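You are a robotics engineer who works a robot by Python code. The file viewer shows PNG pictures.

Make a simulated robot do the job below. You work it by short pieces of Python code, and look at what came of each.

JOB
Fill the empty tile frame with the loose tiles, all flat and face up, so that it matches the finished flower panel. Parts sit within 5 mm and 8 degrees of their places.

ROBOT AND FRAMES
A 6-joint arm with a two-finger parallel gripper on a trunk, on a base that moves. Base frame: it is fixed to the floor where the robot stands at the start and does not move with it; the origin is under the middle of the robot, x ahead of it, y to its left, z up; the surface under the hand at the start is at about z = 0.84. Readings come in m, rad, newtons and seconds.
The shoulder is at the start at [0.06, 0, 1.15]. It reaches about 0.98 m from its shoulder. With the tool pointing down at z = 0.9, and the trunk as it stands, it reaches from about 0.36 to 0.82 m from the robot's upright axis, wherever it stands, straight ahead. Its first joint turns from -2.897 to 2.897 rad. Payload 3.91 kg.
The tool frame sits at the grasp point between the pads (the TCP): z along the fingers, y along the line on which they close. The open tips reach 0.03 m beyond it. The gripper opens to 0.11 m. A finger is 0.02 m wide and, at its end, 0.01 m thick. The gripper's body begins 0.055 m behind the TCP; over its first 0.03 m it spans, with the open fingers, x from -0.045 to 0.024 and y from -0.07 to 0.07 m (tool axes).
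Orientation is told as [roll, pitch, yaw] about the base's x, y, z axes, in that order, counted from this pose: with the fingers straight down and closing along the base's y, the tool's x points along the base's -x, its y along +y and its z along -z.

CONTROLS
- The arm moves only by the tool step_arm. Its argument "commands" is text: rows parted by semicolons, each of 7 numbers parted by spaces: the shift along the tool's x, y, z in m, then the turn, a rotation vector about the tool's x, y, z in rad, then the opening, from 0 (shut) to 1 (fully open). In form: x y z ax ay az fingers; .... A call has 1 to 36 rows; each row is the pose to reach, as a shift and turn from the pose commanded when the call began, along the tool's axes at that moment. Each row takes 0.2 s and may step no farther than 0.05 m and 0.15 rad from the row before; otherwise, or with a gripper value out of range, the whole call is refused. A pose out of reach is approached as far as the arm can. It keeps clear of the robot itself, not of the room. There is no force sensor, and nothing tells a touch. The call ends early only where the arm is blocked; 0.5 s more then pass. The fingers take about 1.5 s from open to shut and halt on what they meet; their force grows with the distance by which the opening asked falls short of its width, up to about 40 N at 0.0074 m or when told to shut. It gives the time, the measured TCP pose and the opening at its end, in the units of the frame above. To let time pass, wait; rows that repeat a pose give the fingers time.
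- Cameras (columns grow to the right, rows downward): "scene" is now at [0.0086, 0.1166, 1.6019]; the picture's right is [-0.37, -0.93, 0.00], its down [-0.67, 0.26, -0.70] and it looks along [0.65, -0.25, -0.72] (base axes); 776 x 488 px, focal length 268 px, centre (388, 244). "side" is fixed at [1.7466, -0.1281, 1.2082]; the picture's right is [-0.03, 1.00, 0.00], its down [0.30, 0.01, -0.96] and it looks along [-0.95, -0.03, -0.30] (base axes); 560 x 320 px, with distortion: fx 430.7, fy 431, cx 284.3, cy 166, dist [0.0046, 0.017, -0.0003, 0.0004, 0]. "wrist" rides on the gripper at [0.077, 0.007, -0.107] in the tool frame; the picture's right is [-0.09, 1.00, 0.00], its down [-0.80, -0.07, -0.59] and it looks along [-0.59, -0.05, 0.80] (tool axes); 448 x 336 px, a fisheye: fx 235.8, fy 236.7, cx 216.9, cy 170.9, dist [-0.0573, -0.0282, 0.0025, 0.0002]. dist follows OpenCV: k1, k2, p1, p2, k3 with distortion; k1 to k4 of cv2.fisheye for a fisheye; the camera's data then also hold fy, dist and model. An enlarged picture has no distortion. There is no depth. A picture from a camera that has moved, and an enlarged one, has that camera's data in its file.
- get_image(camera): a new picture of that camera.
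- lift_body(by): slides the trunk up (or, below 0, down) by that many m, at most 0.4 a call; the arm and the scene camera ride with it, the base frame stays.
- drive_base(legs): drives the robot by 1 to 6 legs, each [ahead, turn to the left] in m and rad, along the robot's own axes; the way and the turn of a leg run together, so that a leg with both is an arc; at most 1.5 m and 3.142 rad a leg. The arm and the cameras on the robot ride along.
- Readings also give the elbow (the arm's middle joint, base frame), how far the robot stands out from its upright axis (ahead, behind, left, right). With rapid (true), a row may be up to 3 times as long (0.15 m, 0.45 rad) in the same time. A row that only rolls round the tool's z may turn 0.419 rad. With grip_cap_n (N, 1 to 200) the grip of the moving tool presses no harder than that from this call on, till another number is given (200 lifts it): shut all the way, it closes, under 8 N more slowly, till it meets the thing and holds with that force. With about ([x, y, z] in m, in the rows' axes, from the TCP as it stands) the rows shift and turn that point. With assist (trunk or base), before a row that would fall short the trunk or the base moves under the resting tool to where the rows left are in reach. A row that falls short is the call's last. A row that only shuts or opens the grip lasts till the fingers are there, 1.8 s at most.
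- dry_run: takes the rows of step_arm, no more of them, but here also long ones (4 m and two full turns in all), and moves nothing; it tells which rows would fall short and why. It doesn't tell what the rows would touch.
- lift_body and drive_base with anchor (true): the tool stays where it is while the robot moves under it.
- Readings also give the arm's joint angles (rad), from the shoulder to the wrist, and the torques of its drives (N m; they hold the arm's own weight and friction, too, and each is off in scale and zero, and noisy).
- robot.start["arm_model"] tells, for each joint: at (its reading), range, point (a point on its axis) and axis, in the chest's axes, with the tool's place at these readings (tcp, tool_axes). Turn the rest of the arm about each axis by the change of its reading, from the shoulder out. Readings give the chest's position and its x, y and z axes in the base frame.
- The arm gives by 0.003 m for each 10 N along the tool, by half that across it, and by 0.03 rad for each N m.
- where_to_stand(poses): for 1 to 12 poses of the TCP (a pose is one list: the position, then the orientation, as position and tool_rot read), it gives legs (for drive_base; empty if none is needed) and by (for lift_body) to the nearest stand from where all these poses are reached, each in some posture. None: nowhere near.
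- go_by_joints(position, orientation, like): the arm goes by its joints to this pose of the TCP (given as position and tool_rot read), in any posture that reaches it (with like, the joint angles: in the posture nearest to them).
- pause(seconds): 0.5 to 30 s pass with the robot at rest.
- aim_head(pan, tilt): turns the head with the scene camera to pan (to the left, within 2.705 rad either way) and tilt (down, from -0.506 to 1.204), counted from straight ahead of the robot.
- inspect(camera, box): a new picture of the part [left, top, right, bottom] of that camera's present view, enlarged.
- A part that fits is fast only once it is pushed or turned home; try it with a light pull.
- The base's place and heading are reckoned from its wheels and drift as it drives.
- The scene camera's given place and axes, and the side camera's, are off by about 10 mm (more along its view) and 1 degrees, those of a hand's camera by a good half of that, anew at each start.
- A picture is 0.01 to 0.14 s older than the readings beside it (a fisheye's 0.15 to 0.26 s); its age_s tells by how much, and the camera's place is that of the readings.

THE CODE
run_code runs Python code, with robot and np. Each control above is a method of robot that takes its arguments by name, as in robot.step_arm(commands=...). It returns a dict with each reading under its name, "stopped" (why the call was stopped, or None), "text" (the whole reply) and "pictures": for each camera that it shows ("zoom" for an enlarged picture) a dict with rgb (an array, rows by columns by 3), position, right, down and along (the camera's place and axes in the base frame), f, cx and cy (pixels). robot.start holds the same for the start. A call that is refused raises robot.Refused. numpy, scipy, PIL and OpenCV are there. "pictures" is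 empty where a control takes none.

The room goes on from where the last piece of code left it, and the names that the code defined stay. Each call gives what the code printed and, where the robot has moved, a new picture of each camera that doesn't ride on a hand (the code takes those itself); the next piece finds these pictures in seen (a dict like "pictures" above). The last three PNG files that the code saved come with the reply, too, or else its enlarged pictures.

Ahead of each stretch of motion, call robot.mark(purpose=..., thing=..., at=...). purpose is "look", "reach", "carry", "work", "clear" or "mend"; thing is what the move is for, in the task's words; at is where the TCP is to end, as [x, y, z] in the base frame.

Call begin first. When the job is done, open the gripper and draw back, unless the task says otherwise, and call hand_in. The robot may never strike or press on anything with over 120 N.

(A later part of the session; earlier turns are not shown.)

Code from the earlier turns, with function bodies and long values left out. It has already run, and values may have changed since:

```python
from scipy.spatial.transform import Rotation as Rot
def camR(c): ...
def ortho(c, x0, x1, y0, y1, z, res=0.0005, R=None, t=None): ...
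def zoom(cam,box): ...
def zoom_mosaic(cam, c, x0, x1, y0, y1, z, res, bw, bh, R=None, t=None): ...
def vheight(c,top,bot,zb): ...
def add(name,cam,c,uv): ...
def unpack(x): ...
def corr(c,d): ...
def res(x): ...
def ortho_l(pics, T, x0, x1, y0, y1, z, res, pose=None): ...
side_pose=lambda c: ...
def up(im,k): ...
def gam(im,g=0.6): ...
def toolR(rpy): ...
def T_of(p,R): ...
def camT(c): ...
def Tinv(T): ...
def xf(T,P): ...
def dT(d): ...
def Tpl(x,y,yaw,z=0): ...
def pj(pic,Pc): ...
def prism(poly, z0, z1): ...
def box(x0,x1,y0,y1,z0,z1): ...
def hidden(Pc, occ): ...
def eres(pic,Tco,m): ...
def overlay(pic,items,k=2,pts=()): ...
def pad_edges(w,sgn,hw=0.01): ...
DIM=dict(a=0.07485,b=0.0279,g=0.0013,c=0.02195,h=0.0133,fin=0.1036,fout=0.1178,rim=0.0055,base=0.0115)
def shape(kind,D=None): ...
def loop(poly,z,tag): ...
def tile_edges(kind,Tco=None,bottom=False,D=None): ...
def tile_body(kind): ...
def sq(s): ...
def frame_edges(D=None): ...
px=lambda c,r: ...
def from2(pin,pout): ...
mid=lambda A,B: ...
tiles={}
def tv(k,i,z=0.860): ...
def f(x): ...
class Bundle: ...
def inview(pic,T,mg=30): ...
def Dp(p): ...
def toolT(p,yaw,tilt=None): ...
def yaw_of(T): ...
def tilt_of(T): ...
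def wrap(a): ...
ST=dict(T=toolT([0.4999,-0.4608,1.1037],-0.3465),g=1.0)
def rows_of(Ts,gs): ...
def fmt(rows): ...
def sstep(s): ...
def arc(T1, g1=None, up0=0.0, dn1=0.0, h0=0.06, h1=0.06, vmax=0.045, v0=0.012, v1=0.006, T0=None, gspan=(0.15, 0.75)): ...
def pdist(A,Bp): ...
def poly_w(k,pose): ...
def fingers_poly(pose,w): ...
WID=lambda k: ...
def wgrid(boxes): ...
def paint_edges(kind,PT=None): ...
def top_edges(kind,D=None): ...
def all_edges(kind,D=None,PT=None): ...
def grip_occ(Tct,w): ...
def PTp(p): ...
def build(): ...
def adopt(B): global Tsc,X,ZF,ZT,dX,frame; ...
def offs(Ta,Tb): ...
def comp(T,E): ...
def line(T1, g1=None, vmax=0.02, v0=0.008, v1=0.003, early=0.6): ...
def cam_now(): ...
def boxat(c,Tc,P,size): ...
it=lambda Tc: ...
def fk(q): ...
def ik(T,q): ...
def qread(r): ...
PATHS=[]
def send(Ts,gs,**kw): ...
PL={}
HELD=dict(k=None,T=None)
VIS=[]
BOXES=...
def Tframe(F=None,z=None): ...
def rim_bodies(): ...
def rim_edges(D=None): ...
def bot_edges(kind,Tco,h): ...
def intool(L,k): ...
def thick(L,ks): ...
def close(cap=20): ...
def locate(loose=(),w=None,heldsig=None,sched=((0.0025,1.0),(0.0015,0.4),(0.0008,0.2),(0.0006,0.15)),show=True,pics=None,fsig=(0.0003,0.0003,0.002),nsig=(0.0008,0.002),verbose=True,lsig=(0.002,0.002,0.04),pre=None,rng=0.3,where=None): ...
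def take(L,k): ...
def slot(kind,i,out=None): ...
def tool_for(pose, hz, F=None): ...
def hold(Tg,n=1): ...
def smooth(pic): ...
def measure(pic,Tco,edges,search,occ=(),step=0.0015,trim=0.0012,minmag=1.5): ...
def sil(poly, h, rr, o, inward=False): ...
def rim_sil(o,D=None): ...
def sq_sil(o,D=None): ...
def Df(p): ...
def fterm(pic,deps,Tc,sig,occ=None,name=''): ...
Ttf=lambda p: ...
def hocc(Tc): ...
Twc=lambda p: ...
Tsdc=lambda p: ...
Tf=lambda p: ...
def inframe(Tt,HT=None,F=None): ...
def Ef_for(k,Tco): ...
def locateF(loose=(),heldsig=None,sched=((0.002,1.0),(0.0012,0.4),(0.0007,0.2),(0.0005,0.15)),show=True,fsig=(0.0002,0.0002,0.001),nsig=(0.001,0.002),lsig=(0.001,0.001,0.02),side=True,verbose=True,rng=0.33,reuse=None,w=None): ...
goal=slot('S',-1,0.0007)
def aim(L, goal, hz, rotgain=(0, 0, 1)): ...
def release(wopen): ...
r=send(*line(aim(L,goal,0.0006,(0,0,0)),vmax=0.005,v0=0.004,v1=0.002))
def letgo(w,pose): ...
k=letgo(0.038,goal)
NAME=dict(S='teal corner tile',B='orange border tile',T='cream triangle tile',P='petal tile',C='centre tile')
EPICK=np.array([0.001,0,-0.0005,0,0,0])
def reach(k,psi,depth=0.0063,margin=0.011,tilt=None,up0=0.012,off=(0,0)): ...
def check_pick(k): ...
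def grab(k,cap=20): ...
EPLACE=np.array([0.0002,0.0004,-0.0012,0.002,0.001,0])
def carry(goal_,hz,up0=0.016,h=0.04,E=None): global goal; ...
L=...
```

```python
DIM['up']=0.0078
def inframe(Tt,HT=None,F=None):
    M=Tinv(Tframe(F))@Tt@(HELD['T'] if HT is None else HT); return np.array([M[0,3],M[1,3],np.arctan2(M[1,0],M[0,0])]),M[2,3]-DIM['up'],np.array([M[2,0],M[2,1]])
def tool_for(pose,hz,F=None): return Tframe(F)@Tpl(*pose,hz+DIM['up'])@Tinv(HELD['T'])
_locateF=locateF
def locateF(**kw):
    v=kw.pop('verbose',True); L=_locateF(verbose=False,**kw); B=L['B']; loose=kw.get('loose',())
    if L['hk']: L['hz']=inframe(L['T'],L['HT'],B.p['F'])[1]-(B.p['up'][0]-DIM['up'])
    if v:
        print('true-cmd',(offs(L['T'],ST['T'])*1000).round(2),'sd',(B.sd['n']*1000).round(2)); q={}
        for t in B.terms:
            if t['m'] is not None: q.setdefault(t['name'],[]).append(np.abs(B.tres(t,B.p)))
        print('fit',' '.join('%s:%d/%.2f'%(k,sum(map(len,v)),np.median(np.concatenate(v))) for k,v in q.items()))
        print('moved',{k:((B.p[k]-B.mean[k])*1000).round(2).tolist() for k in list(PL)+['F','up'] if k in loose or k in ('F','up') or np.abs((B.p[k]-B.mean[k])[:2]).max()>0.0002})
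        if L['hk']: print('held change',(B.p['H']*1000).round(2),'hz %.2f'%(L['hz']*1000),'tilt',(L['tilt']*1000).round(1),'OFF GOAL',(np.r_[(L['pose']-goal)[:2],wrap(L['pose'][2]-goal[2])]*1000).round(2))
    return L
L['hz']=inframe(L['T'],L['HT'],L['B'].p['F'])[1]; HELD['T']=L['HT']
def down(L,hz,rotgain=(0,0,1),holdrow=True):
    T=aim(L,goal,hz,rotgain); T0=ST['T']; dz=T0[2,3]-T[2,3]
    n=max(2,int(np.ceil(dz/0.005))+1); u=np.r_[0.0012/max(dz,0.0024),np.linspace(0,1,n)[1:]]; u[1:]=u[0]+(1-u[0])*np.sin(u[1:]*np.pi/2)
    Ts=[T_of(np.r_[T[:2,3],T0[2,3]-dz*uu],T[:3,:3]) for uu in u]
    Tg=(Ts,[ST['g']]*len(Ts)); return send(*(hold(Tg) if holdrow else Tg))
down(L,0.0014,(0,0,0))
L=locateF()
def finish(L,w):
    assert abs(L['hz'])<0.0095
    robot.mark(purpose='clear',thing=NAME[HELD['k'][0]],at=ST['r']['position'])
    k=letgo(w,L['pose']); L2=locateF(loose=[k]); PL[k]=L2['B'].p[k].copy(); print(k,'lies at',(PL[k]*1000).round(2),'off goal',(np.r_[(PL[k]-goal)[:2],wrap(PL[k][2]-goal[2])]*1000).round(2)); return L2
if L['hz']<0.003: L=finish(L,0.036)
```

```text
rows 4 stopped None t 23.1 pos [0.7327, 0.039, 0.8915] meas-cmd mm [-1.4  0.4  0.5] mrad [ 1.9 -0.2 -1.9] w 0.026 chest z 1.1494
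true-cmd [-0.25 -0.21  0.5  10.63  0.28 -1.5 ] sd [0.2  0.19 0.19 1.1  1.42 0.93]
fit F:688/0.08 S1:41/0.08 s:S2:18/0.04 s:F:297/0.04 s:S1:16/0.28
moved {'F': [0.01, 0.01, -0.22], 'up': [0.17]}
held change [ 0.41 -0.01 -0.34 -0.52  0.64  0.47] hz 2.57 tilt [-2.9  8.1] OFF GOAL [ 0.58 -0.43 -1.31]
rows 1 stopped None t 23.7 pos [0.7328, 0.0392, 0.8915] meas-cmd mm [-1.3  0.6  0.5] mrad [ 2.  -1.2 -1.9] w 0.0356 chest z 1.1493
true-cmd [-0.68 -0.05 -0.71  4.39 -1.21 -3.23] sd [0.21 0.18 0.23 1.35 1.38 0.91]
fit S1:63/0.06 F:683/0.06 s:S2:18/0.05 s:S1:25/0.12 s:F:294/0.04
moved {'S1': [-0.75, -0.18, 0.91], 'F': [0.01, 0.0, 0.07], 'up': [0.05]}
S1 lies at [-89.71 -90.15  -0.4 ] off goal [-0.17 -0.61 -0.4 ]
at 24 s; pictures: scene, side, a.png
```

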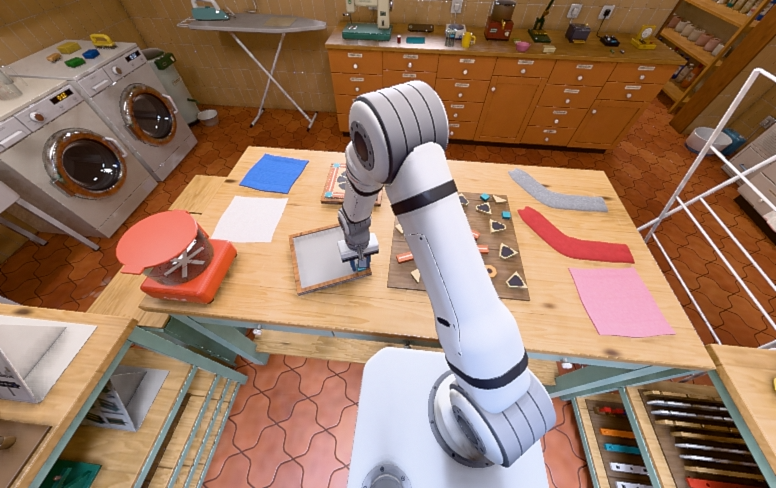

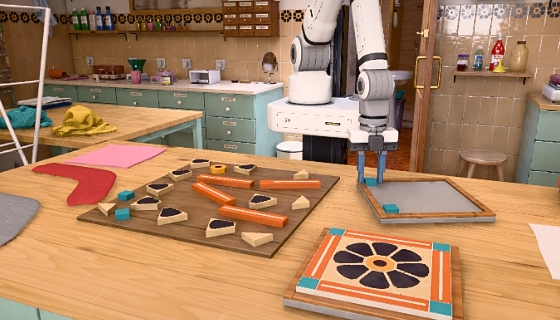

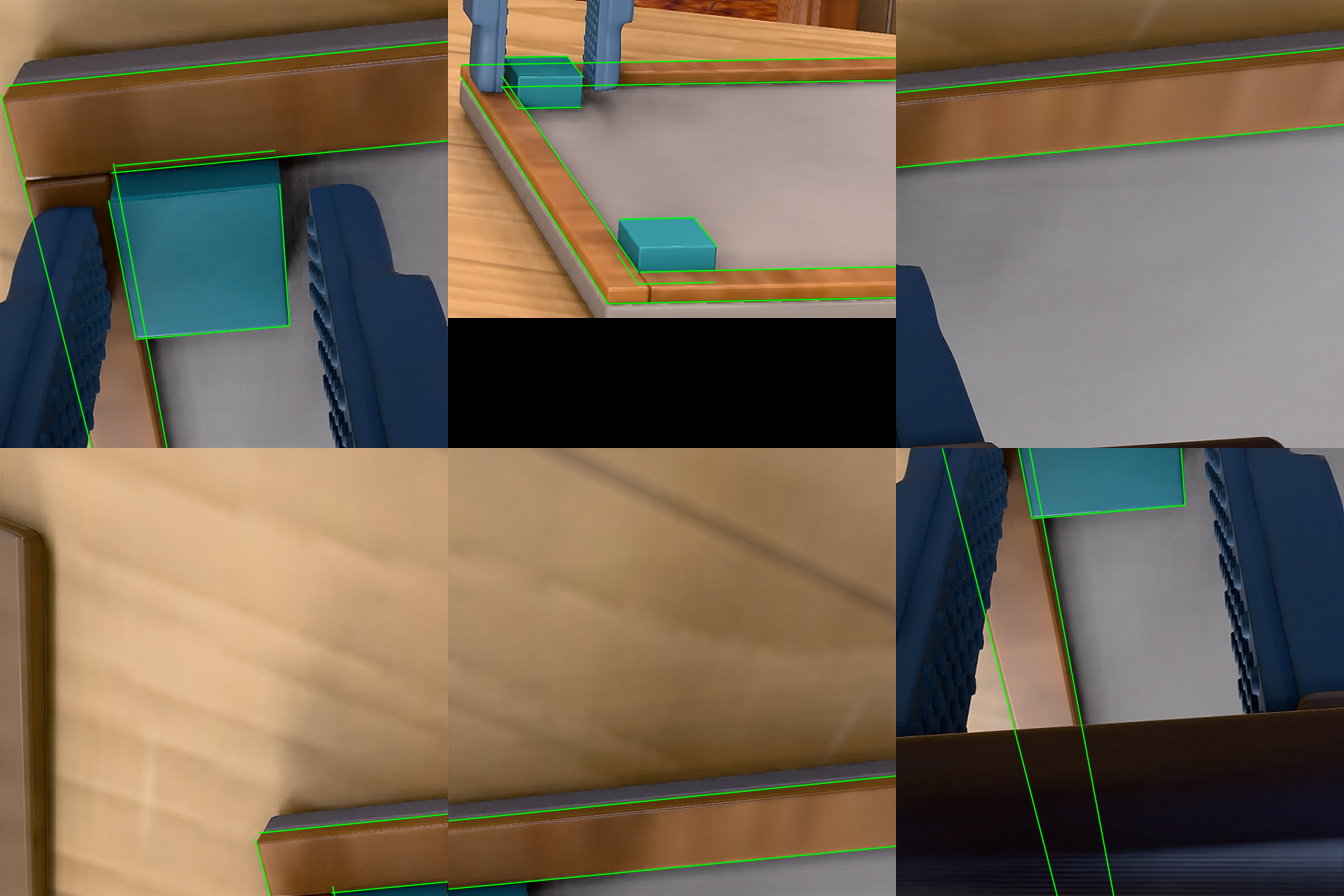

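```python
def hold(Tg,n=2):
    # ease out: the last bit of the way is spread over n more rows
    Ts,gs=Tg; Te=Ts[-1]; Tp=Ts[-2] if len(Ts)>1 else ST['T']; d=Tp[:3,3]-Te[:3,3]; d=d/max(np.linalg.norm(d),1e-9)*min(np.linalg.norm(d)*0.3,0.0003)
    ex=[T_of(Te[:3,3]+d*f_,Te[:3,:3]) for f_ in ([1,0.2,0] if n==2 else [0.5,0])]
    return Ts[:-1]+ex,gs+[gs[-1]]*n
EPICK=np.array([0.001,0.0003,-0.0012,0.002,0.001,0])
SCH=((0.003,1.5),(0.002,0.8),(0.0012,0.4),(0.0007,0.2),(0.0005,0.15))
def hsig(z=0.0008):
    return [0.00012,0.0008,z,0.006,0.003,0.004] if abs(HELD['T'][1,0])>0.7 else [0.0008,0.00012,z,0.003,0.006,0.004]
reach('S4',tiles['S4'][2])
if check_pick('S4'):
    L=grab('S4'); import shutil; shutil.copy('a.png','b.png')
    carry(slot('S',1,0.0007),0.0115); L=locateF(heldsig=hsig(),sched=SCH)
```

```text
rows 18 stopped None t 27.7 pos [0.8275, -0.5339, 0.8828] meas-cmd mm [-1.5 -0.8 -1. ] mrad [3.3 1.6 5.7] w 0.0369 chest z 1.1494
before closing: tile in tool [-1.6  1.5 24.1] n 52 med 0.15 moved [0.1 0.  5.2]
rows 1 stopped None t 29.0 pos [0.8272, -0.534, 0.8829] meas-cmd mm [-1.8 -0.9 -0.9] mrad [ 1.6  0.1 -5.3] w 0.0258 chest z 1.1493
true-cmd [-0.68 -0.81 -3.82  3.97  0.91 -4.56] | true-cam [ 2.  -0.7 -2.5  1.1 -0.9  0.8] | true-read [ 1.1  0.1 -2.9  2.3  0.8  0.7] sd [0.16 0.12 0.11 0.69 0.86 0.92]
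fit {'S4': (39, 0.1), 'P3': (201, 0.03), 'P4': (280, 0.03), 'P2': (87, 0.04), 'B1': (32, 0.08), 'B2': (69, 0.07)}
moved {'S4': [-0.72, -1.29, 9.49]}
in tool [-0.97  0.16 21.08] yaw in tool 3.1275
yaw -0.38 -> 0.06
rows 24 stopped None t 34.2 pos [0.8954, 0.2311, 0.9002] meas-cmd mm [-1.6  0.3  0.2] mrad [-1.9  2.1 -5.1] w 0.0258 chest z 1.1493
true-cmd [-0.48 -0.5  -0.35 -1.32  2.36 -5.82] sd [0.29 0.19 0.27 1.41 1.62 1.32]
fit F:367/0.15 S4:31/0.15 S2:52/0.17 s:F:233/0.06 s:S4:19/0.16
moved {'F': [-0.0, -0.02, -0.14], 'up': [0.05]}
held change [ 0.1  -0.06 -0.31  0.04  2.25 -0.18] hz 11.99 tilt [-3.9 -3.2] OFF GOAL [-0.69 -0.95 -5.87]
at 34 s; pictures: scene, side, b.png, a.png
```

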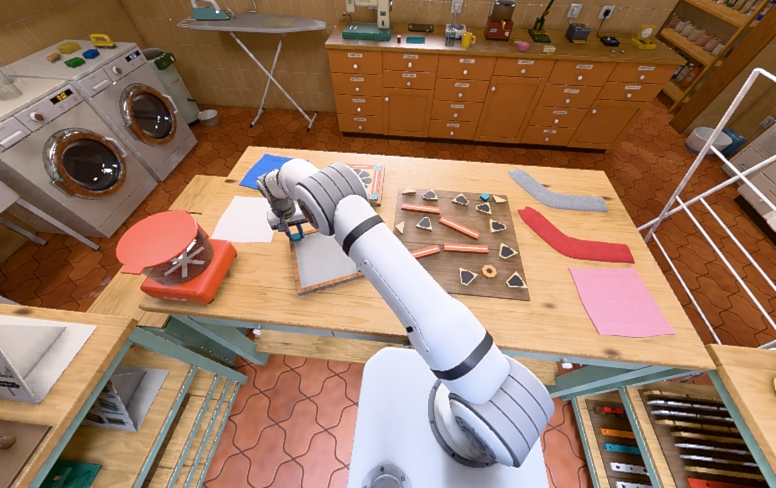

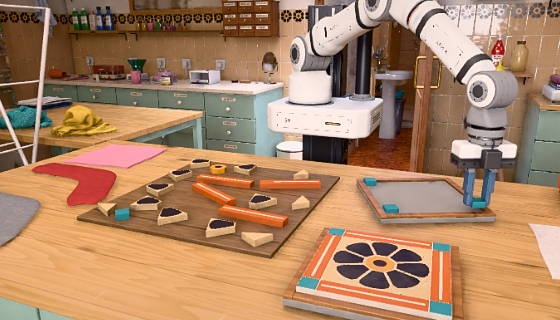

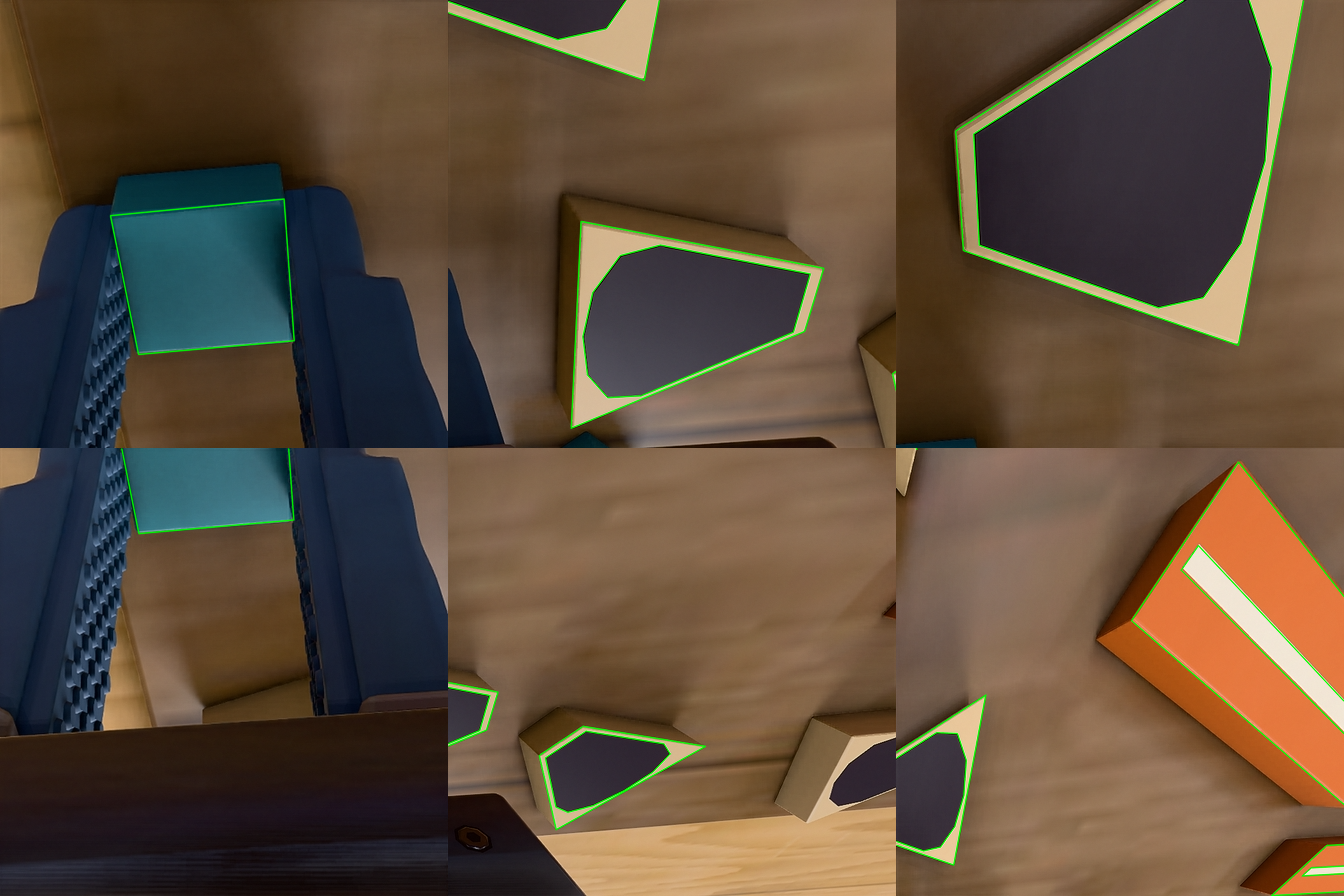

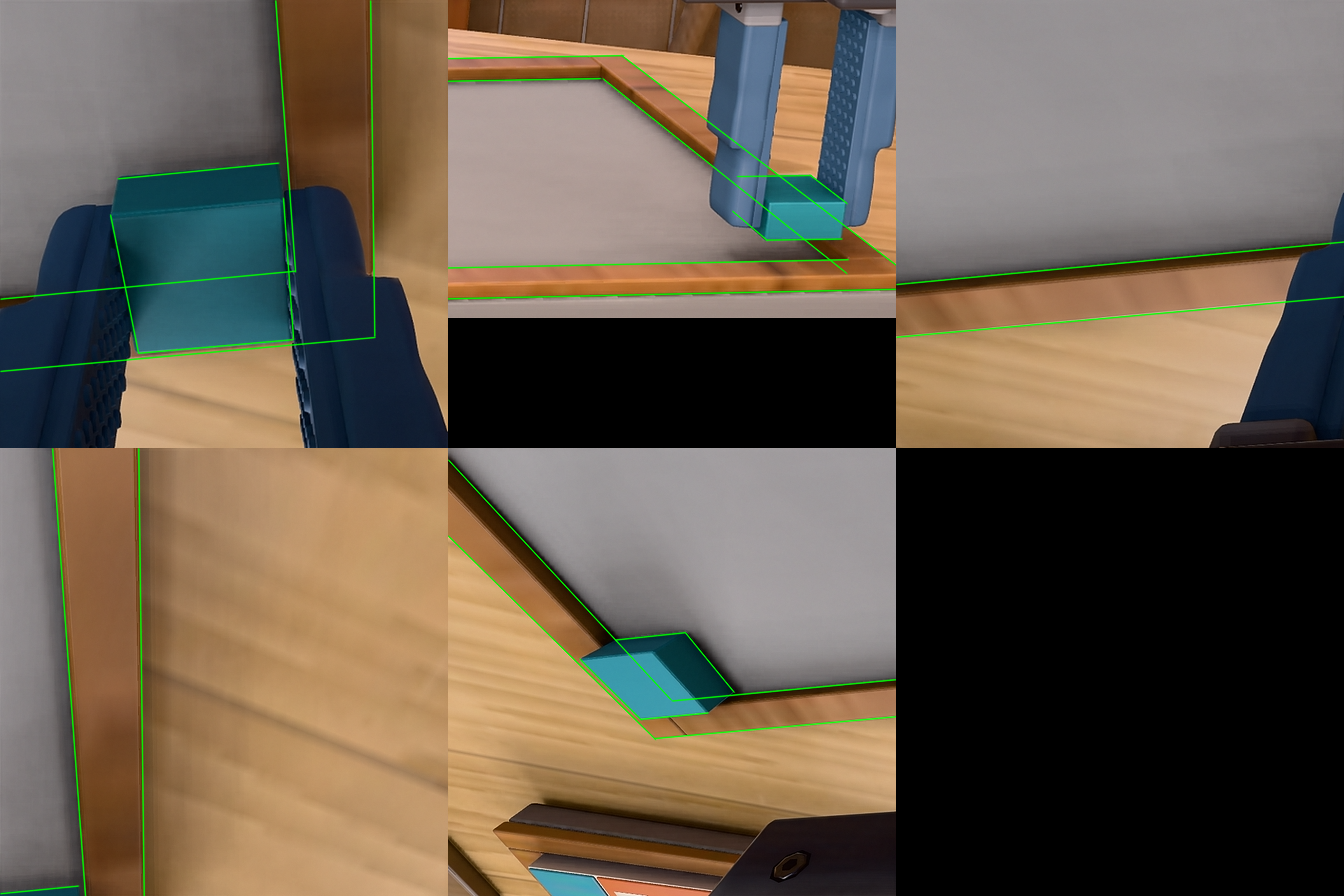

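```python
ZT+=0.0015
def down(L,hz,rotgain=(0,0,1),settle=True):
    T=aim(L,goal,hz,rotgain); T0=ST['T']; dz=T0[2,3]-T[2,3]
    n=max(2,int(np.ceil(dz/0.005))+1); u=np.r_[min(0.001/dz,0.5),np.linspace(0,1,n)[1:]]; u[1:]=u[0]+(1-u[0])*np.sin(u[1:]*np.pi/2)
    Ts=[T_of(np.r_[T[:2,3],T0[2,3]-dz*uu],T[:3,:3]) for uu in u]
    Tg=(Ts,[ST['g']]*len(Ts)); return send(*(hold(Tg) if settle else Tg))
def tipup(): return DIM['h']-(0.03-HELD['T'][2,3])    # fingertips above the tile's underside
HELD['T']=L['HT']; print(tipup())
down(L,max(0.0006,0.0063-tipup()))
L=locateF()
if L['hz']<0.004: L=finish(L,0.036)
```

```text
0.004692496432139006
rows 6 stopped None t 35.4 pos [0.8983, 0.2324, 0.8913] meas-cmd mm [0.7 0.6 1.7] mrad [-0.   3.2 -2.9] w 0.0258 chest z 1.1494
true-cmd [ 0.39 -0.44  1.07  2.6   1.25 -3.04] sd [0.24 0.19 0.17 0.95 1.69 1.1 ]
fit F:357/0.18 S4:43/0.27 S2:52/0.17 s:F:226/0.06 s:S4:8/0.06
moved {'F': [-0.03, -0.01, 0.06], 'up': [0.1]}
held change [-0.08 -0.04  0.15 -0.24 -0.8   1.11] hz 3.12 tilt [-1.6  0.4] OFF GOAL [0.87 0.02 3.7 ]
rows 1 stopped None t 36.0 pos [0.8963, 0.2317, 0.8911] meas-cmd mm [-1.3 -0.1  1.5] mrad [ 0.1  1.2 -2.9] w 0.0354 chest z 1.1494
true-cmd [ 0.12 -0.67  0.45  0.84 -1.15 -4.29] sd [0.26 0.18 0.23 1.2  1.69 1.18]
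fit S4:86/0.15 F:367/0.16 S2:52/0.10 s:S4:17/0.18 s:F:223/0.06
moved {'S4': [-0.15, -0.39, -10.11], 'F': [-0.04, -0.01, 0.46], 'up': [0.27]}
S4 lies at [90.26 89.16 -6.41] off goal [ 0.72 -0.38 -6.41]
at 36 s; pictures: scene, side, a.png
```

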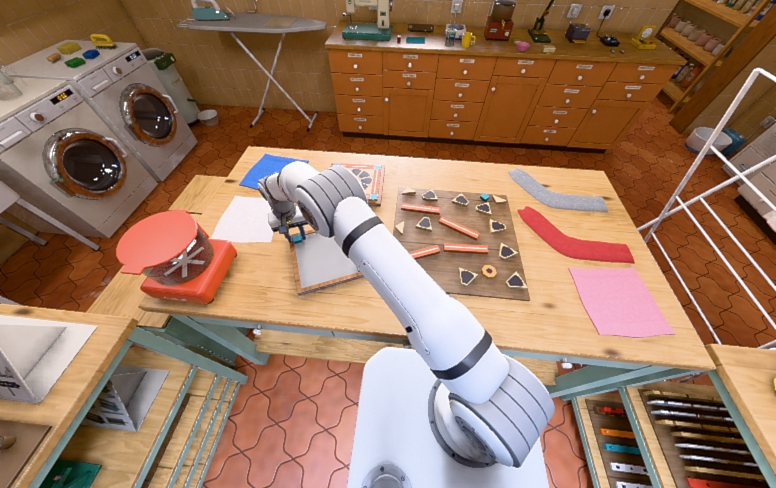

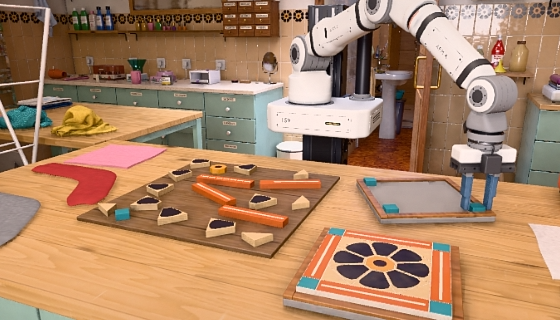

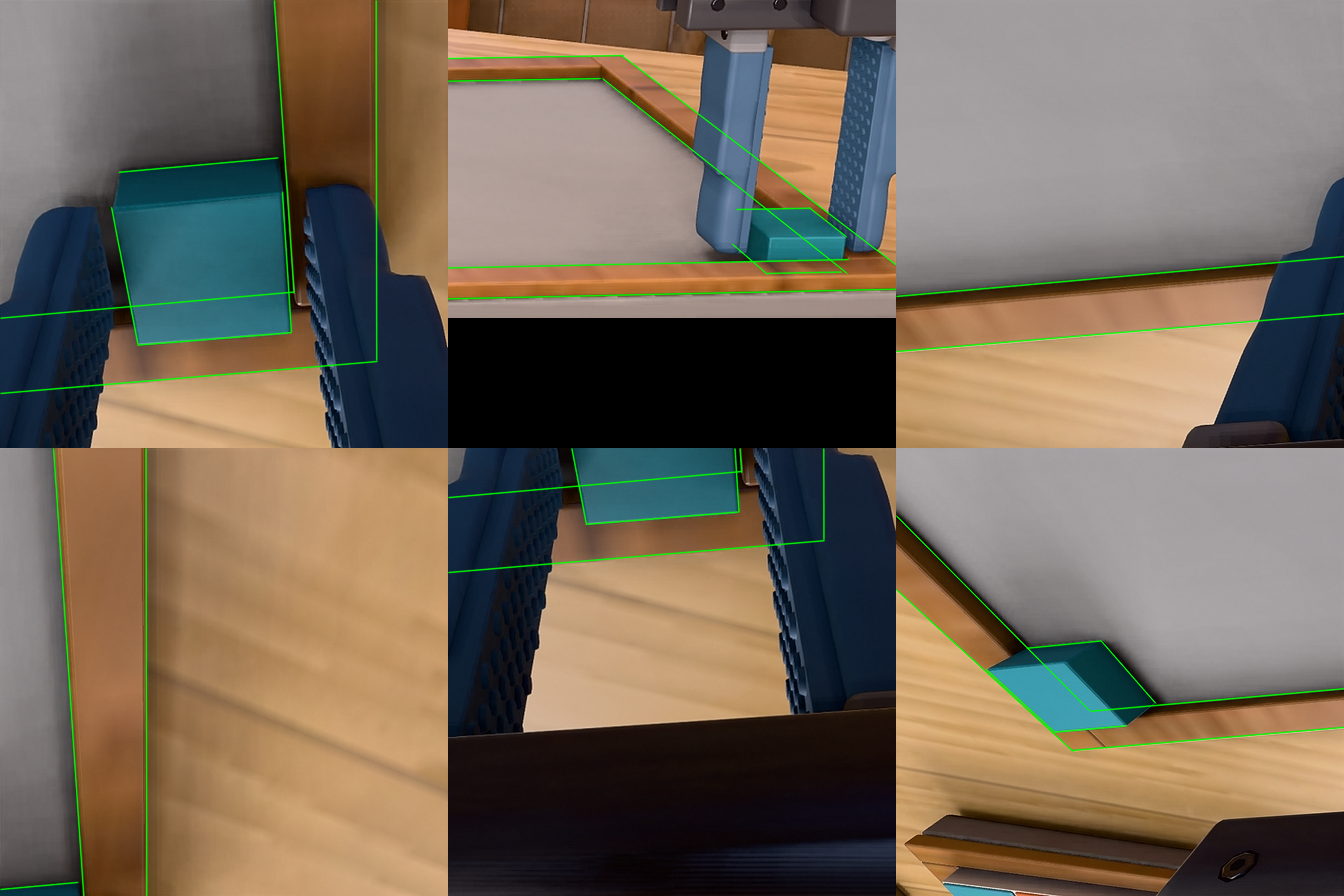

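```python
def table():
  for L_ in VIS:
    if 'where' not in L_: continue
    q=qread(L_['r']); qc=ik(L_['cmd'],q); qt=ik(L_['T'],qc); P_=PATHS[L_['path']]
    qs=[qc]
    for T_ in P_[::-1][1:]: qs.append(ik(T_,qs[-1]))
    j=min(len(qs)-1,5)
    print(L_['where'],'t%.1f'%L_['r']['clock'],'n',len(P_)-1,'E',(offs(L_['T'],L_['cmd'])*1000).round(1),'dq',((qt-qc)*1000).round(1),'enc',((q-qc)*1000).round(0),'lastmove',((qs[0]-qs[j])*1000).round(0))
np.set_printoptions(linewidth=220); table()
```

```text
tray t11.3 n 1 E [ 2.4 -0.3 -0.9  1.9  1.1 -1.1] dq [ 0.1  5.  -8.9  5.2  5.4 -4. ] enc [-2.  0. -5.  3.  7. -2.] lastmove [0. 0. 0. 0. 0. 0.]
F t14.2 n 13 E [ 0.1  0.8 -1.7  3.6  1.5 -1.6] dq [ 0.1  3.6 -2.2  5.3 -0.7 -2.1] enc [ 0.  2. -0.  4. -2. -3.] lastmove [ -56.  145. -204.    0.   59.   82.]
F t14.9 n 2 E [ 0.   0.6 -1.1  6.4  1.1  0.8] dq [ 1.2  2.1 -0.8  9.1 -1.7 -8.3] enc [-2. -1.  6.  5. -5. -2.] lastmove [  0.   5.   8.  -6. -18.   3.]
F t16.3 n 1 E [ 0.5 -0.3 -0.5 -0.9  0.9  0.5] dq [ 0.4  2.3 -3.4 -0.9  2.2 -0.3] enc [-2. -0. -2. -4.  3.  7.] lastmove [0. 0. 0. 0. 0. 0.]
tray t18.9 n 11 E [-0.1  1.6  2.1  5.   1.7 -1.7] dq [ -1.4  -5.4   0.2  23.4   6.5 -19.7] enc [  0.  -2.   1.  16.   0. -15.] lastmove [  73.   29.  226.    2. -253.   56.]
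tray t20.1 n 1 E [ 0.5  1.3 -2.1  4.7  0.6  0.8] dq [ -0.7   6.2  -2.8  22.5  -3.  -22.1] enc [  0.  -2.  -0.  16.   1. -15.] lastmove [0. 0. 0. 0. 0. 0.]
F t22.2 n 9 E [-0.4  0.2 -1.2  6.   1.  -2. ] dq [  1.9   2.    1.2  14.9  -3.9 -13.6] enc [-1.  0.  3.  8. -4. -5.] lastmove [ -72.  124. -110.    2.  -13.  -80.]
F t23.1 n 4 E [-0.3 -0.2  0.5 10.6  0.3 -1.5] dq [  4.7  -2.2   3.   26.3  -3.5 -27.4] enc [ 0. -1.  4.  8. -4. -4.] lastmove [  0.  22.  -5.   0. -17.  -0.]
F t23.7 n 1 E [-0.7 -0.  -0.7  4.4 -1.2 -3.2] dq [ 1.3  0.2  3.5 10.  -6.1 -7.3] enc [-1. -1.  2.  8. -4. -2.] lastmove [0. 0. 0. 0. 0. 0.]
tray t27.7 n 18 E [-0.9 -0.5 -0.8  4.9  2.6  4.5] dq [ 2.   3.2 -4.5  2.8  6.4 -8.2] enc [ 3. -1.  8.  3. -4. -9.] lastmove [  89.  211. -327.   -0.  115.  -24.]
tray t29.0 n 1 E [-0.7 -0.8 -3.8  4.   0.9 -4.6] dq [ 2.3  8.1 -5.9  3.2  0.9  0.4] enc [ 3. -1.  8.  3. -2. -0.] lastmove [0. 0. 0. 0. 0. 0.]
F t34.2 n 24 E [-0.5 -0.5 -0.4 -1.3  2.4 -5.8] dq [ 0.3  0.3  0.5 -0.   1.9  5.5] enc [-2. -2.  3.  0.  0.  7.] lastmove [-32.  75. -89.   0.  14.  17.]
F t35.4 n 6 E [ 0.4 -0.4  1.1  2.6  1.2 -3. ] dq [ 1.7 -1.4 -0.2  3.5  1.5 -0.7] enc [-1. -3.  0.  0.  2.  3.] lastmove [ -0.  15.  -4.  -0. -11.   0.]
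F t36.0 n 1 E [ 0.1 -0.7  0.5  0.8 -1.1 -4.3] dq [ 1.  -2.2  3.4  0.2 -2.6  3.2] enc [-1. -5.  7.  0. -3.  3.] lastmove [0. 0. 0. 0. 0. 0.]
at 36 s; pictures: none, as the robot has not moved
```

```python
def lean(psi,th): return -th*np.array([-np.sin(psi),np.cos(psi),0])
def Eat(p):   # tracking offset expected on the tray
    rr=np.hypot(p[0]-0.2787,p[1]+0.1003); return np.array([0.0003,0,0.0004-0.008*max(0,rr-0.42),0.003,0.001,0])
tiles['S3'][2]-=np.pi/2; v=tiles['S3']; print(v,np.hypot(v[0]-0.2787,v[1]+0.1003))
print('room',sorted((round(pdist(fp,poly_w(o[0],tiles[o]))*1000,1),o) for o in tiles if o!='S3' for fp in fingers_poly(v+[0,0,np.pi/2],0.0376))[:3])
EPICK=Eat(v)
reach('S3',v[2],tilt=lean(v[2],0.06),depth=0.006)
if check_pick('S3'):
    L=grab('S3'); shutil.copy('a.png','b.png')
    EPLACE=np.array([-0.0003,0,-0.0005,0.002,0.001,-0.002])
    carry(slot('S',3,0.0006),0.0095); L=locateF(heldsig=hsig(),sched=SCH)
```

```text
[ 0.9382 -0.4987 -1.1649] 0.7704848050903631
room [(np.float64(7.1), 'P3'), (np.float64(9.7), 'T2'), (np.float64(31.8), 'T2')]
rows 21 stopped None t 40.6 pos [0.9377, -0.4965, 0.8844] meas-cmd mm [ 0.5  0.5 -2.4] mrad [0.9 3.4 1.7] w 0.037 chest z 1.1493
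before closing: tile in tool [ 0.5 -1.  25.8] n 52 med 0.10 moved [-0.1  0.2  4.4]
rows 1 stopped None t 41.9 pos [0.938, -0.4964, 0.8846] meas-cmd mm [ 0.8  0.6 -2.2] mrad [0.9 3.4 1.7] w 0.0261 chest z 1.1494
true-cmd [ 2.57  0.01 -1.9   0.22  3.11  1.84] | true-cam [ 2.7 -0.3  0.8 -0.7 -1.  -0.6] | true-read [ 1.7 -0.6  0.3 -0.7 -0.3  0.1] sd [0.12 0.12 0.11 0.73 1.26 1.01]
fit {'T2': (29, 0.03), 'S3': (41, 0.12), 'P3': (296, 0.06), 'P2': (181, 0.03), 'P4': (98, 0.06)}
moved {'S3': [1.88, 0.26, -2.35]}
in tool [ 0.1  -0.19 24.49] yaw in tool -3.1374
yaw -1.16 -> 0.08
rows 23 stopped None t 46.6 pos [0.7179, 0.2182, 0.9003] meas-cmd mm [-0.7  0.6 -0.3] mrad [ 1.   1.6 -5.6] w 0.0261 chest z 1.1493
true-cmd [-0.19  0.65  0.75  0.45  2.57 -4.63] sd [0.21 0.18 0.26 1.36 1.2  0.9 ]
fit F:689/0.07 S3:62/0.12 S1:45/0.26 s:S2:8/0.01 s:S4:23/0.18 s:F:283/0.06 s:S3:24/0.28
moved {'F': [-0.05, -0.08, 0.86], 'up': [0.08]}
held change [-0.14 -0.05 -0.19  0.34  2.49  0.92] hz 10.47 tilt [-4.2 -1.1] OFF GOAL [ 0.11  0.7  -2.58]
at 47 s; pictures: scene, side, b.png, a.png
```

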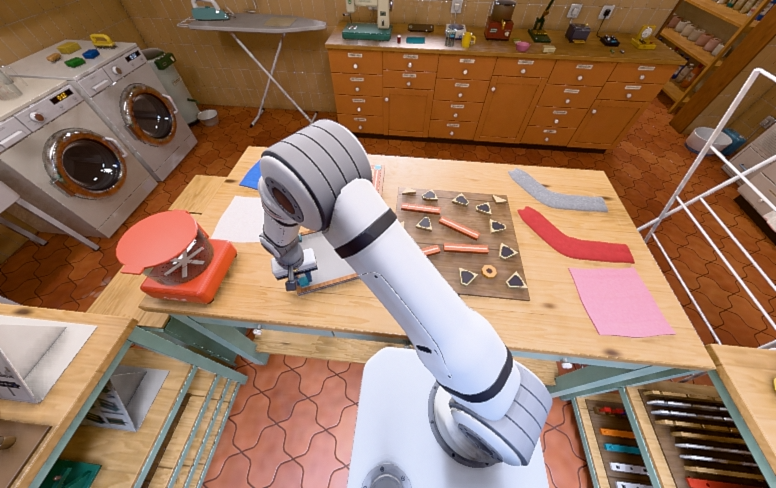

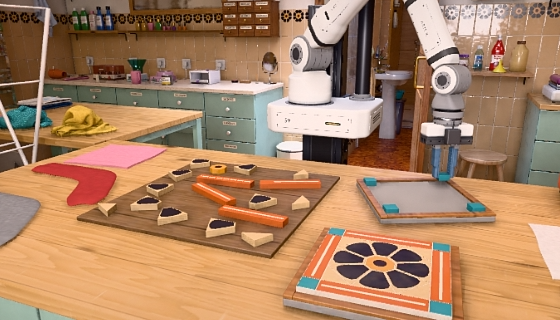

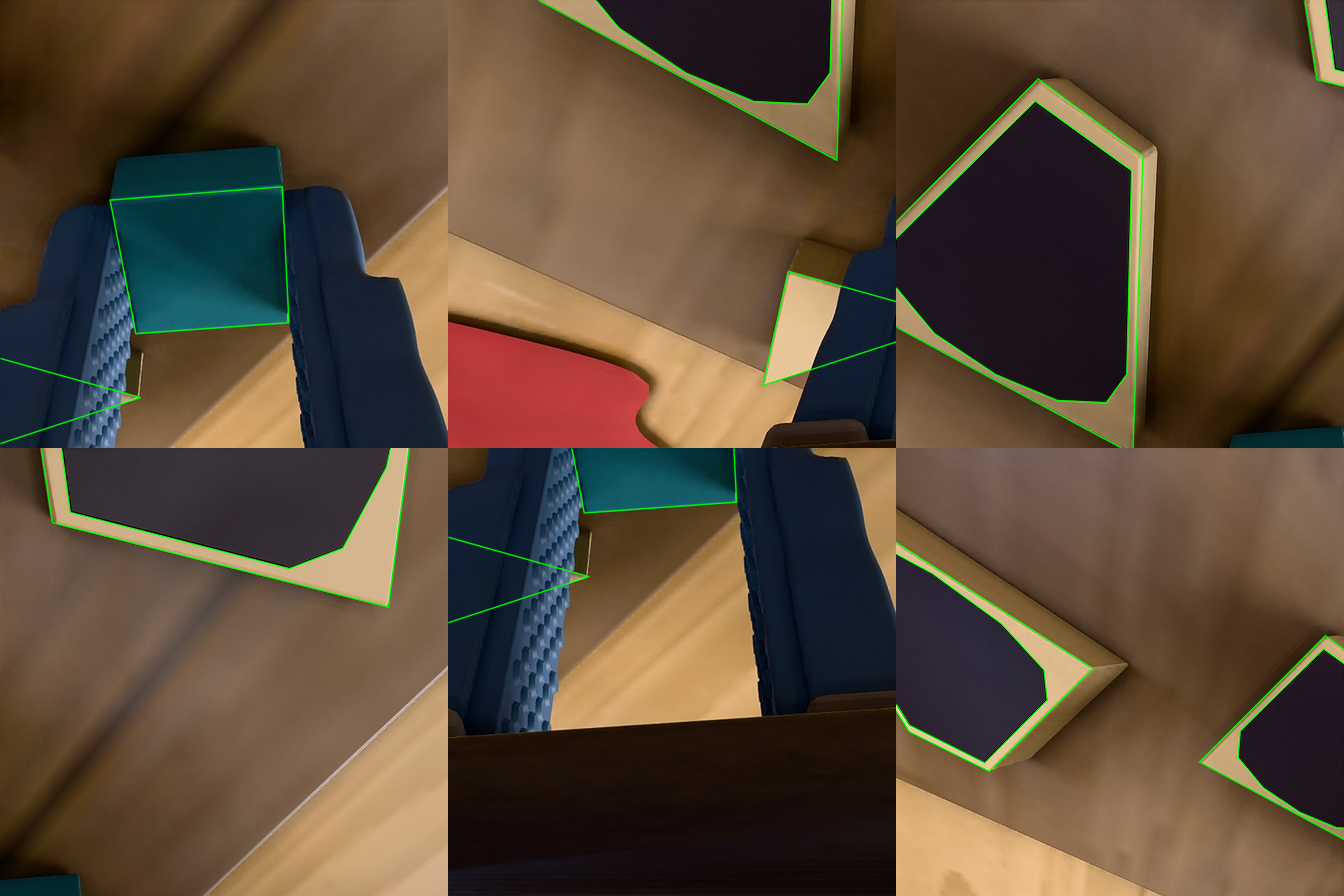

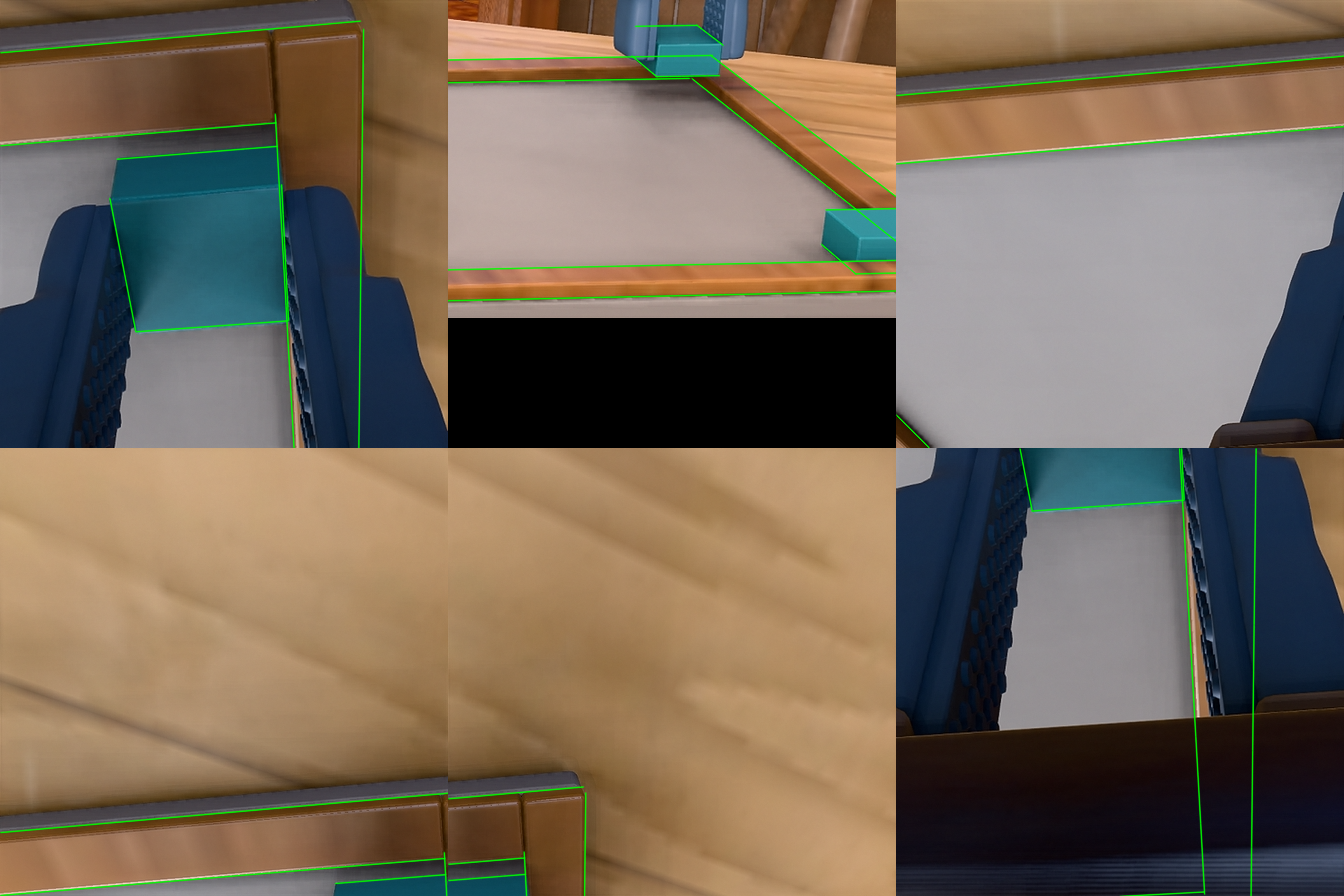

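```python
HELD['T']=L['HT']; print(tipup())
down(L,0.0,(0,0,0))
L=locateF()
if L['hz']<0.003: L=finish(L,0.036)
print({k:(v*1000).round(2).tolist() for k,v in PL.items()}); print({k:v.round(3).tolist() for k,v in tiles.items()})
```

```text
0.007977182190241947
rows 6 stopped None t 47.9 pos [0.7173, 0.2179, 0.891] meas-cmd mm [-1.2  1.   0.8] mrad [ 2.   1.7 -3.5] w 0.0261 chest z 1.1494
true-cmd [-0.24  0.48  1.23  4.78  2.36 -4.33] sd [0.2  0.18 0.19 1.02 1.32 0.92]
fit F:586/0.07 S3:15/0.07 S1:38/0.13 s:S2:10/0.02 s:S4:23/0.16 s:F:262/0.06 s:S3:23/0.06
moved {'F': [0.02, -0.09, -0.03], 'up': [0.14]}
held change [ 0.24 -0.    0.18  0.45  1.95  0.14] hz 0.60 tilt [-5.6  3.7] OFF GOAL [ 0.04 -0.12 -1.22]
rows 1 stopped None t 48.7 pos [0.7192, 0.2158, 0.8911] meas-cmd mm [ 0.7 -1.1  0.9] mrad [ 4.9  3.  -2.3] w 0.0353 chest z 1.1494
true-cmd [ 0.06 -1.55  0.62  8.17  1.63 -3.88] sd [0.21 0.18 0.27 1.41 1.32 0.92]
fit S3:62/0.07 F:641/0.06 S1:38/0.18 s:S2:10/0.04 s:S4:23/0.19 s:S3:33/0.20 s:F:258/0.05
moved {'S3': [-0.29, -0.34, 1.91], 'F': [0.0, -0.02, 0.6], 'up': [0.01]}
S3 lies at [-89.69  88.98   0.69] off goal [-0.25 -0.45  0.69]
{'S2': [89.38, -90.23, 1.65], 'S1': [-89.71, -90.15, -0.4], 'S4': [90.26, 89.16, -6.41], 'S3': [-89.69, 88.98, 0.69]}
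{'T1': [1.046, -0.214, -0.085], 'T2': [0.906, -0.539, 2.294], 'T3': [0.868, -0.126, 1.172], 'T4': [0.669, -0.123, 1.085], 'P1': [0.996, -0.283, -1.53], 'P2': [0.938, -0.401, 0.524], 'P3': [0.881, -0.462, -1.853], 'P4': [0.784, -0.475, 1.2], 'P5': [0.864, -0.224, 2.602], 'P6': [0.617, -0.275, -0.681], 'P7': [0.566, -0.417, -1.498], 'P8': [0.674, -0.445, -0.981], 'B1': [0.939, -0.231, -0.414], 'B2': [0.815, -0.335, -0.823], 'B3': [0.742, -0.157, 0.057], 'B4': [0.724, -0.322, -0.313], 'C': [0.621, -0.357, 0.595]}
at 49 s; pictures: scene, side, a.png
```

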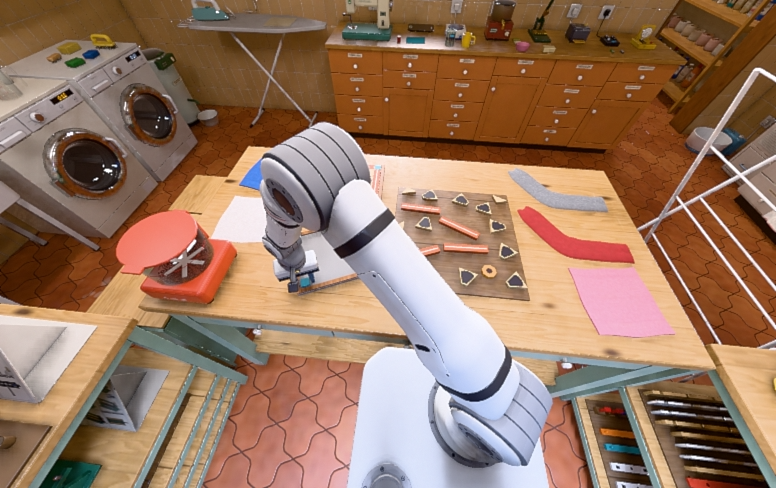

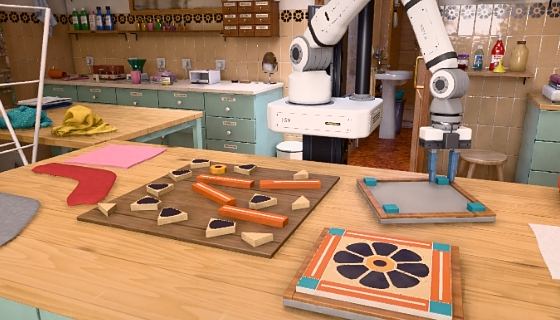

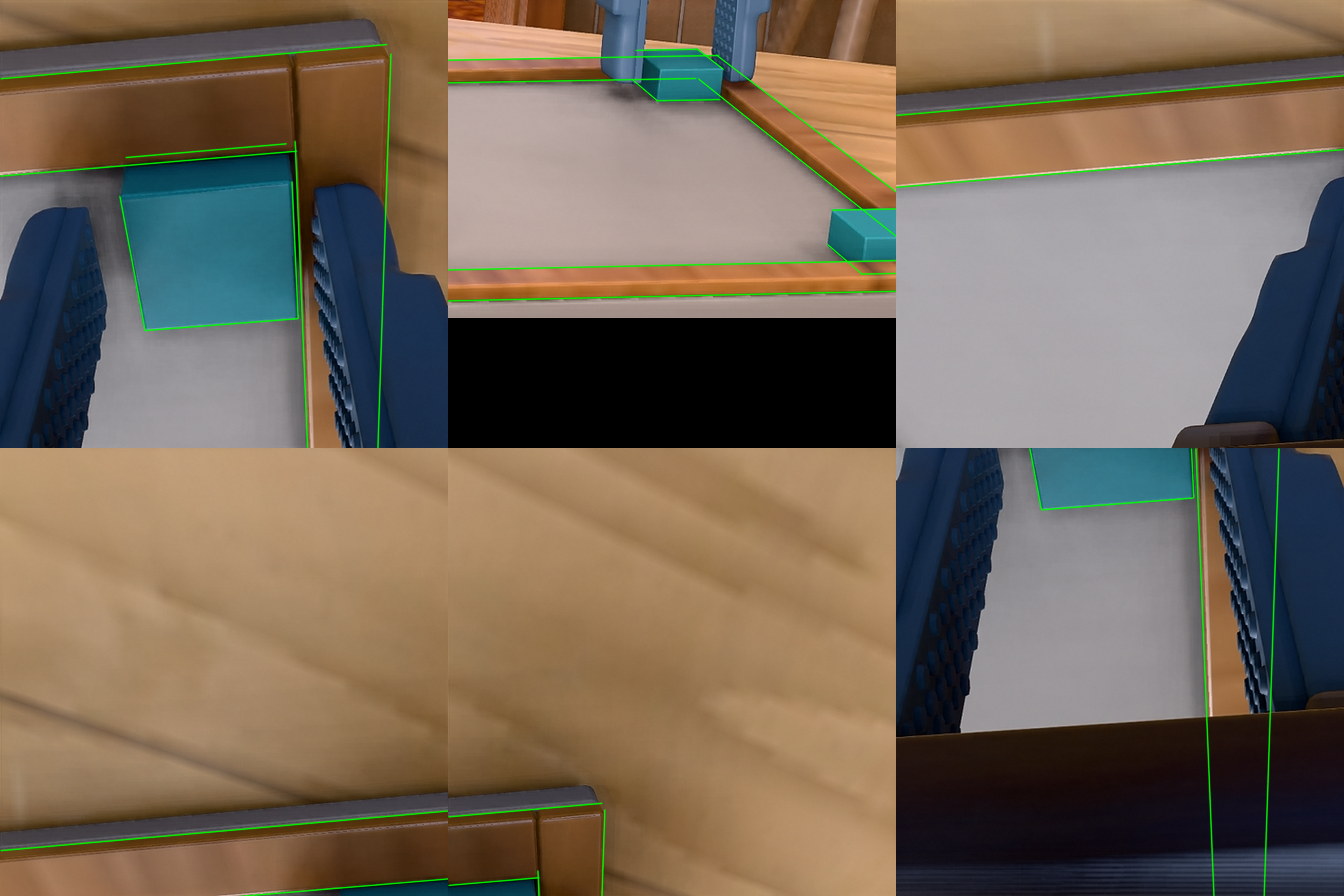

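```python
def slot_like(kind,i,out):
    # the slot's pose, turned by the tile's symmetry so that the hand turns least
    g=slot(kind,i,out); sym=dict(S=np.pi/2,B=np.pi,C=np.pi/4).get(kind,2*np.pi); best=None
    for j in range(-8,9):
        gg=g+[0,0,j*sym]; d=abs(wrap(yaw_of(tool_for(gg,0))-yaw_of(ST['T'])))
        if best is None or d<best[0]-1e-6: best=(d,gg)
    g=best[1]; g[2]=wrap(g[2]); return g
def gaps(k,pose):
    P_=poly_w(k[0],pose); g={o:pdist(P_,poly_w(o[0],v)) for o,v in PL.items()}; g['rim']=DIM['fin']-np.abs(P_).max()
    return {o:round(float(d)*1000,2) for o,d in g.items() if d<0.006}
def room(k,margin=0.011): return sorted((round(float(pdist(fp,poly_w(o[0],tiles[o])))*1000,1),o) for o in tiles if o!=k for fp in fingers_poly(tiles[k],WID(k[0])+margin))[:2]
def Eat(p):
    rr=np.hypot(p[0]-0.2787,p[1]+0.1003); return np.array([0.001,0,0.0003-0.007*max(0,rr-0.42),0.003,0.001,0])
def fetch(k,psi,**kw):
    global EPICK,L
    EPICK=Eat(tiles[k]); print('room',room(k)); reach(k,psi,**kw)
    if not check_pick(k): print('NOT CLOSING'); return False
    L=grab(k); shutil.copy('a.png','b.png'); return True
def hover(goal_,hz):
    global L
    carry(goal_,hz); L=locateF(heldsig=hsig(0.0006),sched=SCH); HELD['T']=L['HT']; print('gaps now',gaps(HELD['k'],L['pose']),'at goal',gaps(HELD['k'],goal),'tipup %.1f'%(tipup()*1000))
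EPLACE=np.array([-0.0001,0.0001,-0.0004,0.002,0.001,-0.003])
if fetch('B2',tiles['B2'][2]+np.pi/2):
    hover(slot_like('B',2,0.0001)+[0.0003,0,0],0.0175)
```

```text
room [(47.2, 'B4'), (74.3, 'P5')]
rows 17 stopped None t 52.6 pos [0.8129, -0.3354, 0.8855] meas-cmd mm [-0.9  0.   0.5] mrad [-2.8 -1.6 -0.5] w 0.037 chest z 1.1494
before closing: tile in tool [-1.   1.7 25.9] n 159 med 0.11 moved [-0.1 -0.  -1.3]
rows 1 stopped None t 53.5 pos [0.8132, -0.3355, 0.8858] meas-cmd mm [-0.6 -0.1  0.8] mrad [-1.3 -0.3 -0.5] w 0.0264 chest z 1.1493
true-cmd [ 0.89 -1.61 -0.29 -0.51  0.39 -0.89] | true-cam [ 1.8 -0.9  0.3  1.5  1.7  0.9] | true-read [ 1.5 -1.5 -1.1  0.8  0.6 -0.3] sd [0.09 0.1  0.05 0.34 0.87 0.47]
fit {'B2': (367, 0.1), 'P2': (165, 0.11), 'B3': (166, 0.07), 'B4': (561, 0.08), 'P3': (309, 0.05), 'T4': (45, 0.04), 'P4': (94, 0.05), 'P6': (79, 0.04)}
moved {'B2': [0.95, -0.86, -1.44]}
in tool [-1.33 -0.1  24.27] yaw in tool -1.5703
yaw 0.75 -> 0.08
rows 19 stopped None t 57.4 pos [0.8069, 0.2245, 0.9089] meas-cmd mm [-1.1  0.6  0.5] mrad [-1.9 -0.3  2.3] w 0.0263 chest z 1.1493
true-cmd [ 0.12  0.13 -0.17 -0.04 -1.41  1.87] sd [0.24 0.18 0.22 1.22 1.26 1.07]
fit F:217/0.07 B2:368/0.11 S3:39/0.19 S2:18/0.06 s:S4:23/0.26 s:S3:20/0.17 s:F:167/0.07 s:B2:134/0.05
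moved {'F': [-0.03, -0.14, 0.76], 'up': [0.05]}
held change [ 0.04 -0.42  0.02 -1.84  1.12 -1.39] hz 17.70 tilt [1.1 0.4] OFF GOAL [-0.04  0.05  2.72]
gaps now {'S4': 2.29, 'S3': 2.33, 'rim': 1.16} at goal {'S4': 2.28, 'S3': 2.39, 'rim': 1.41} tipup 7.6
at 57 s; pictures: scene, side, b.png, a.png
```

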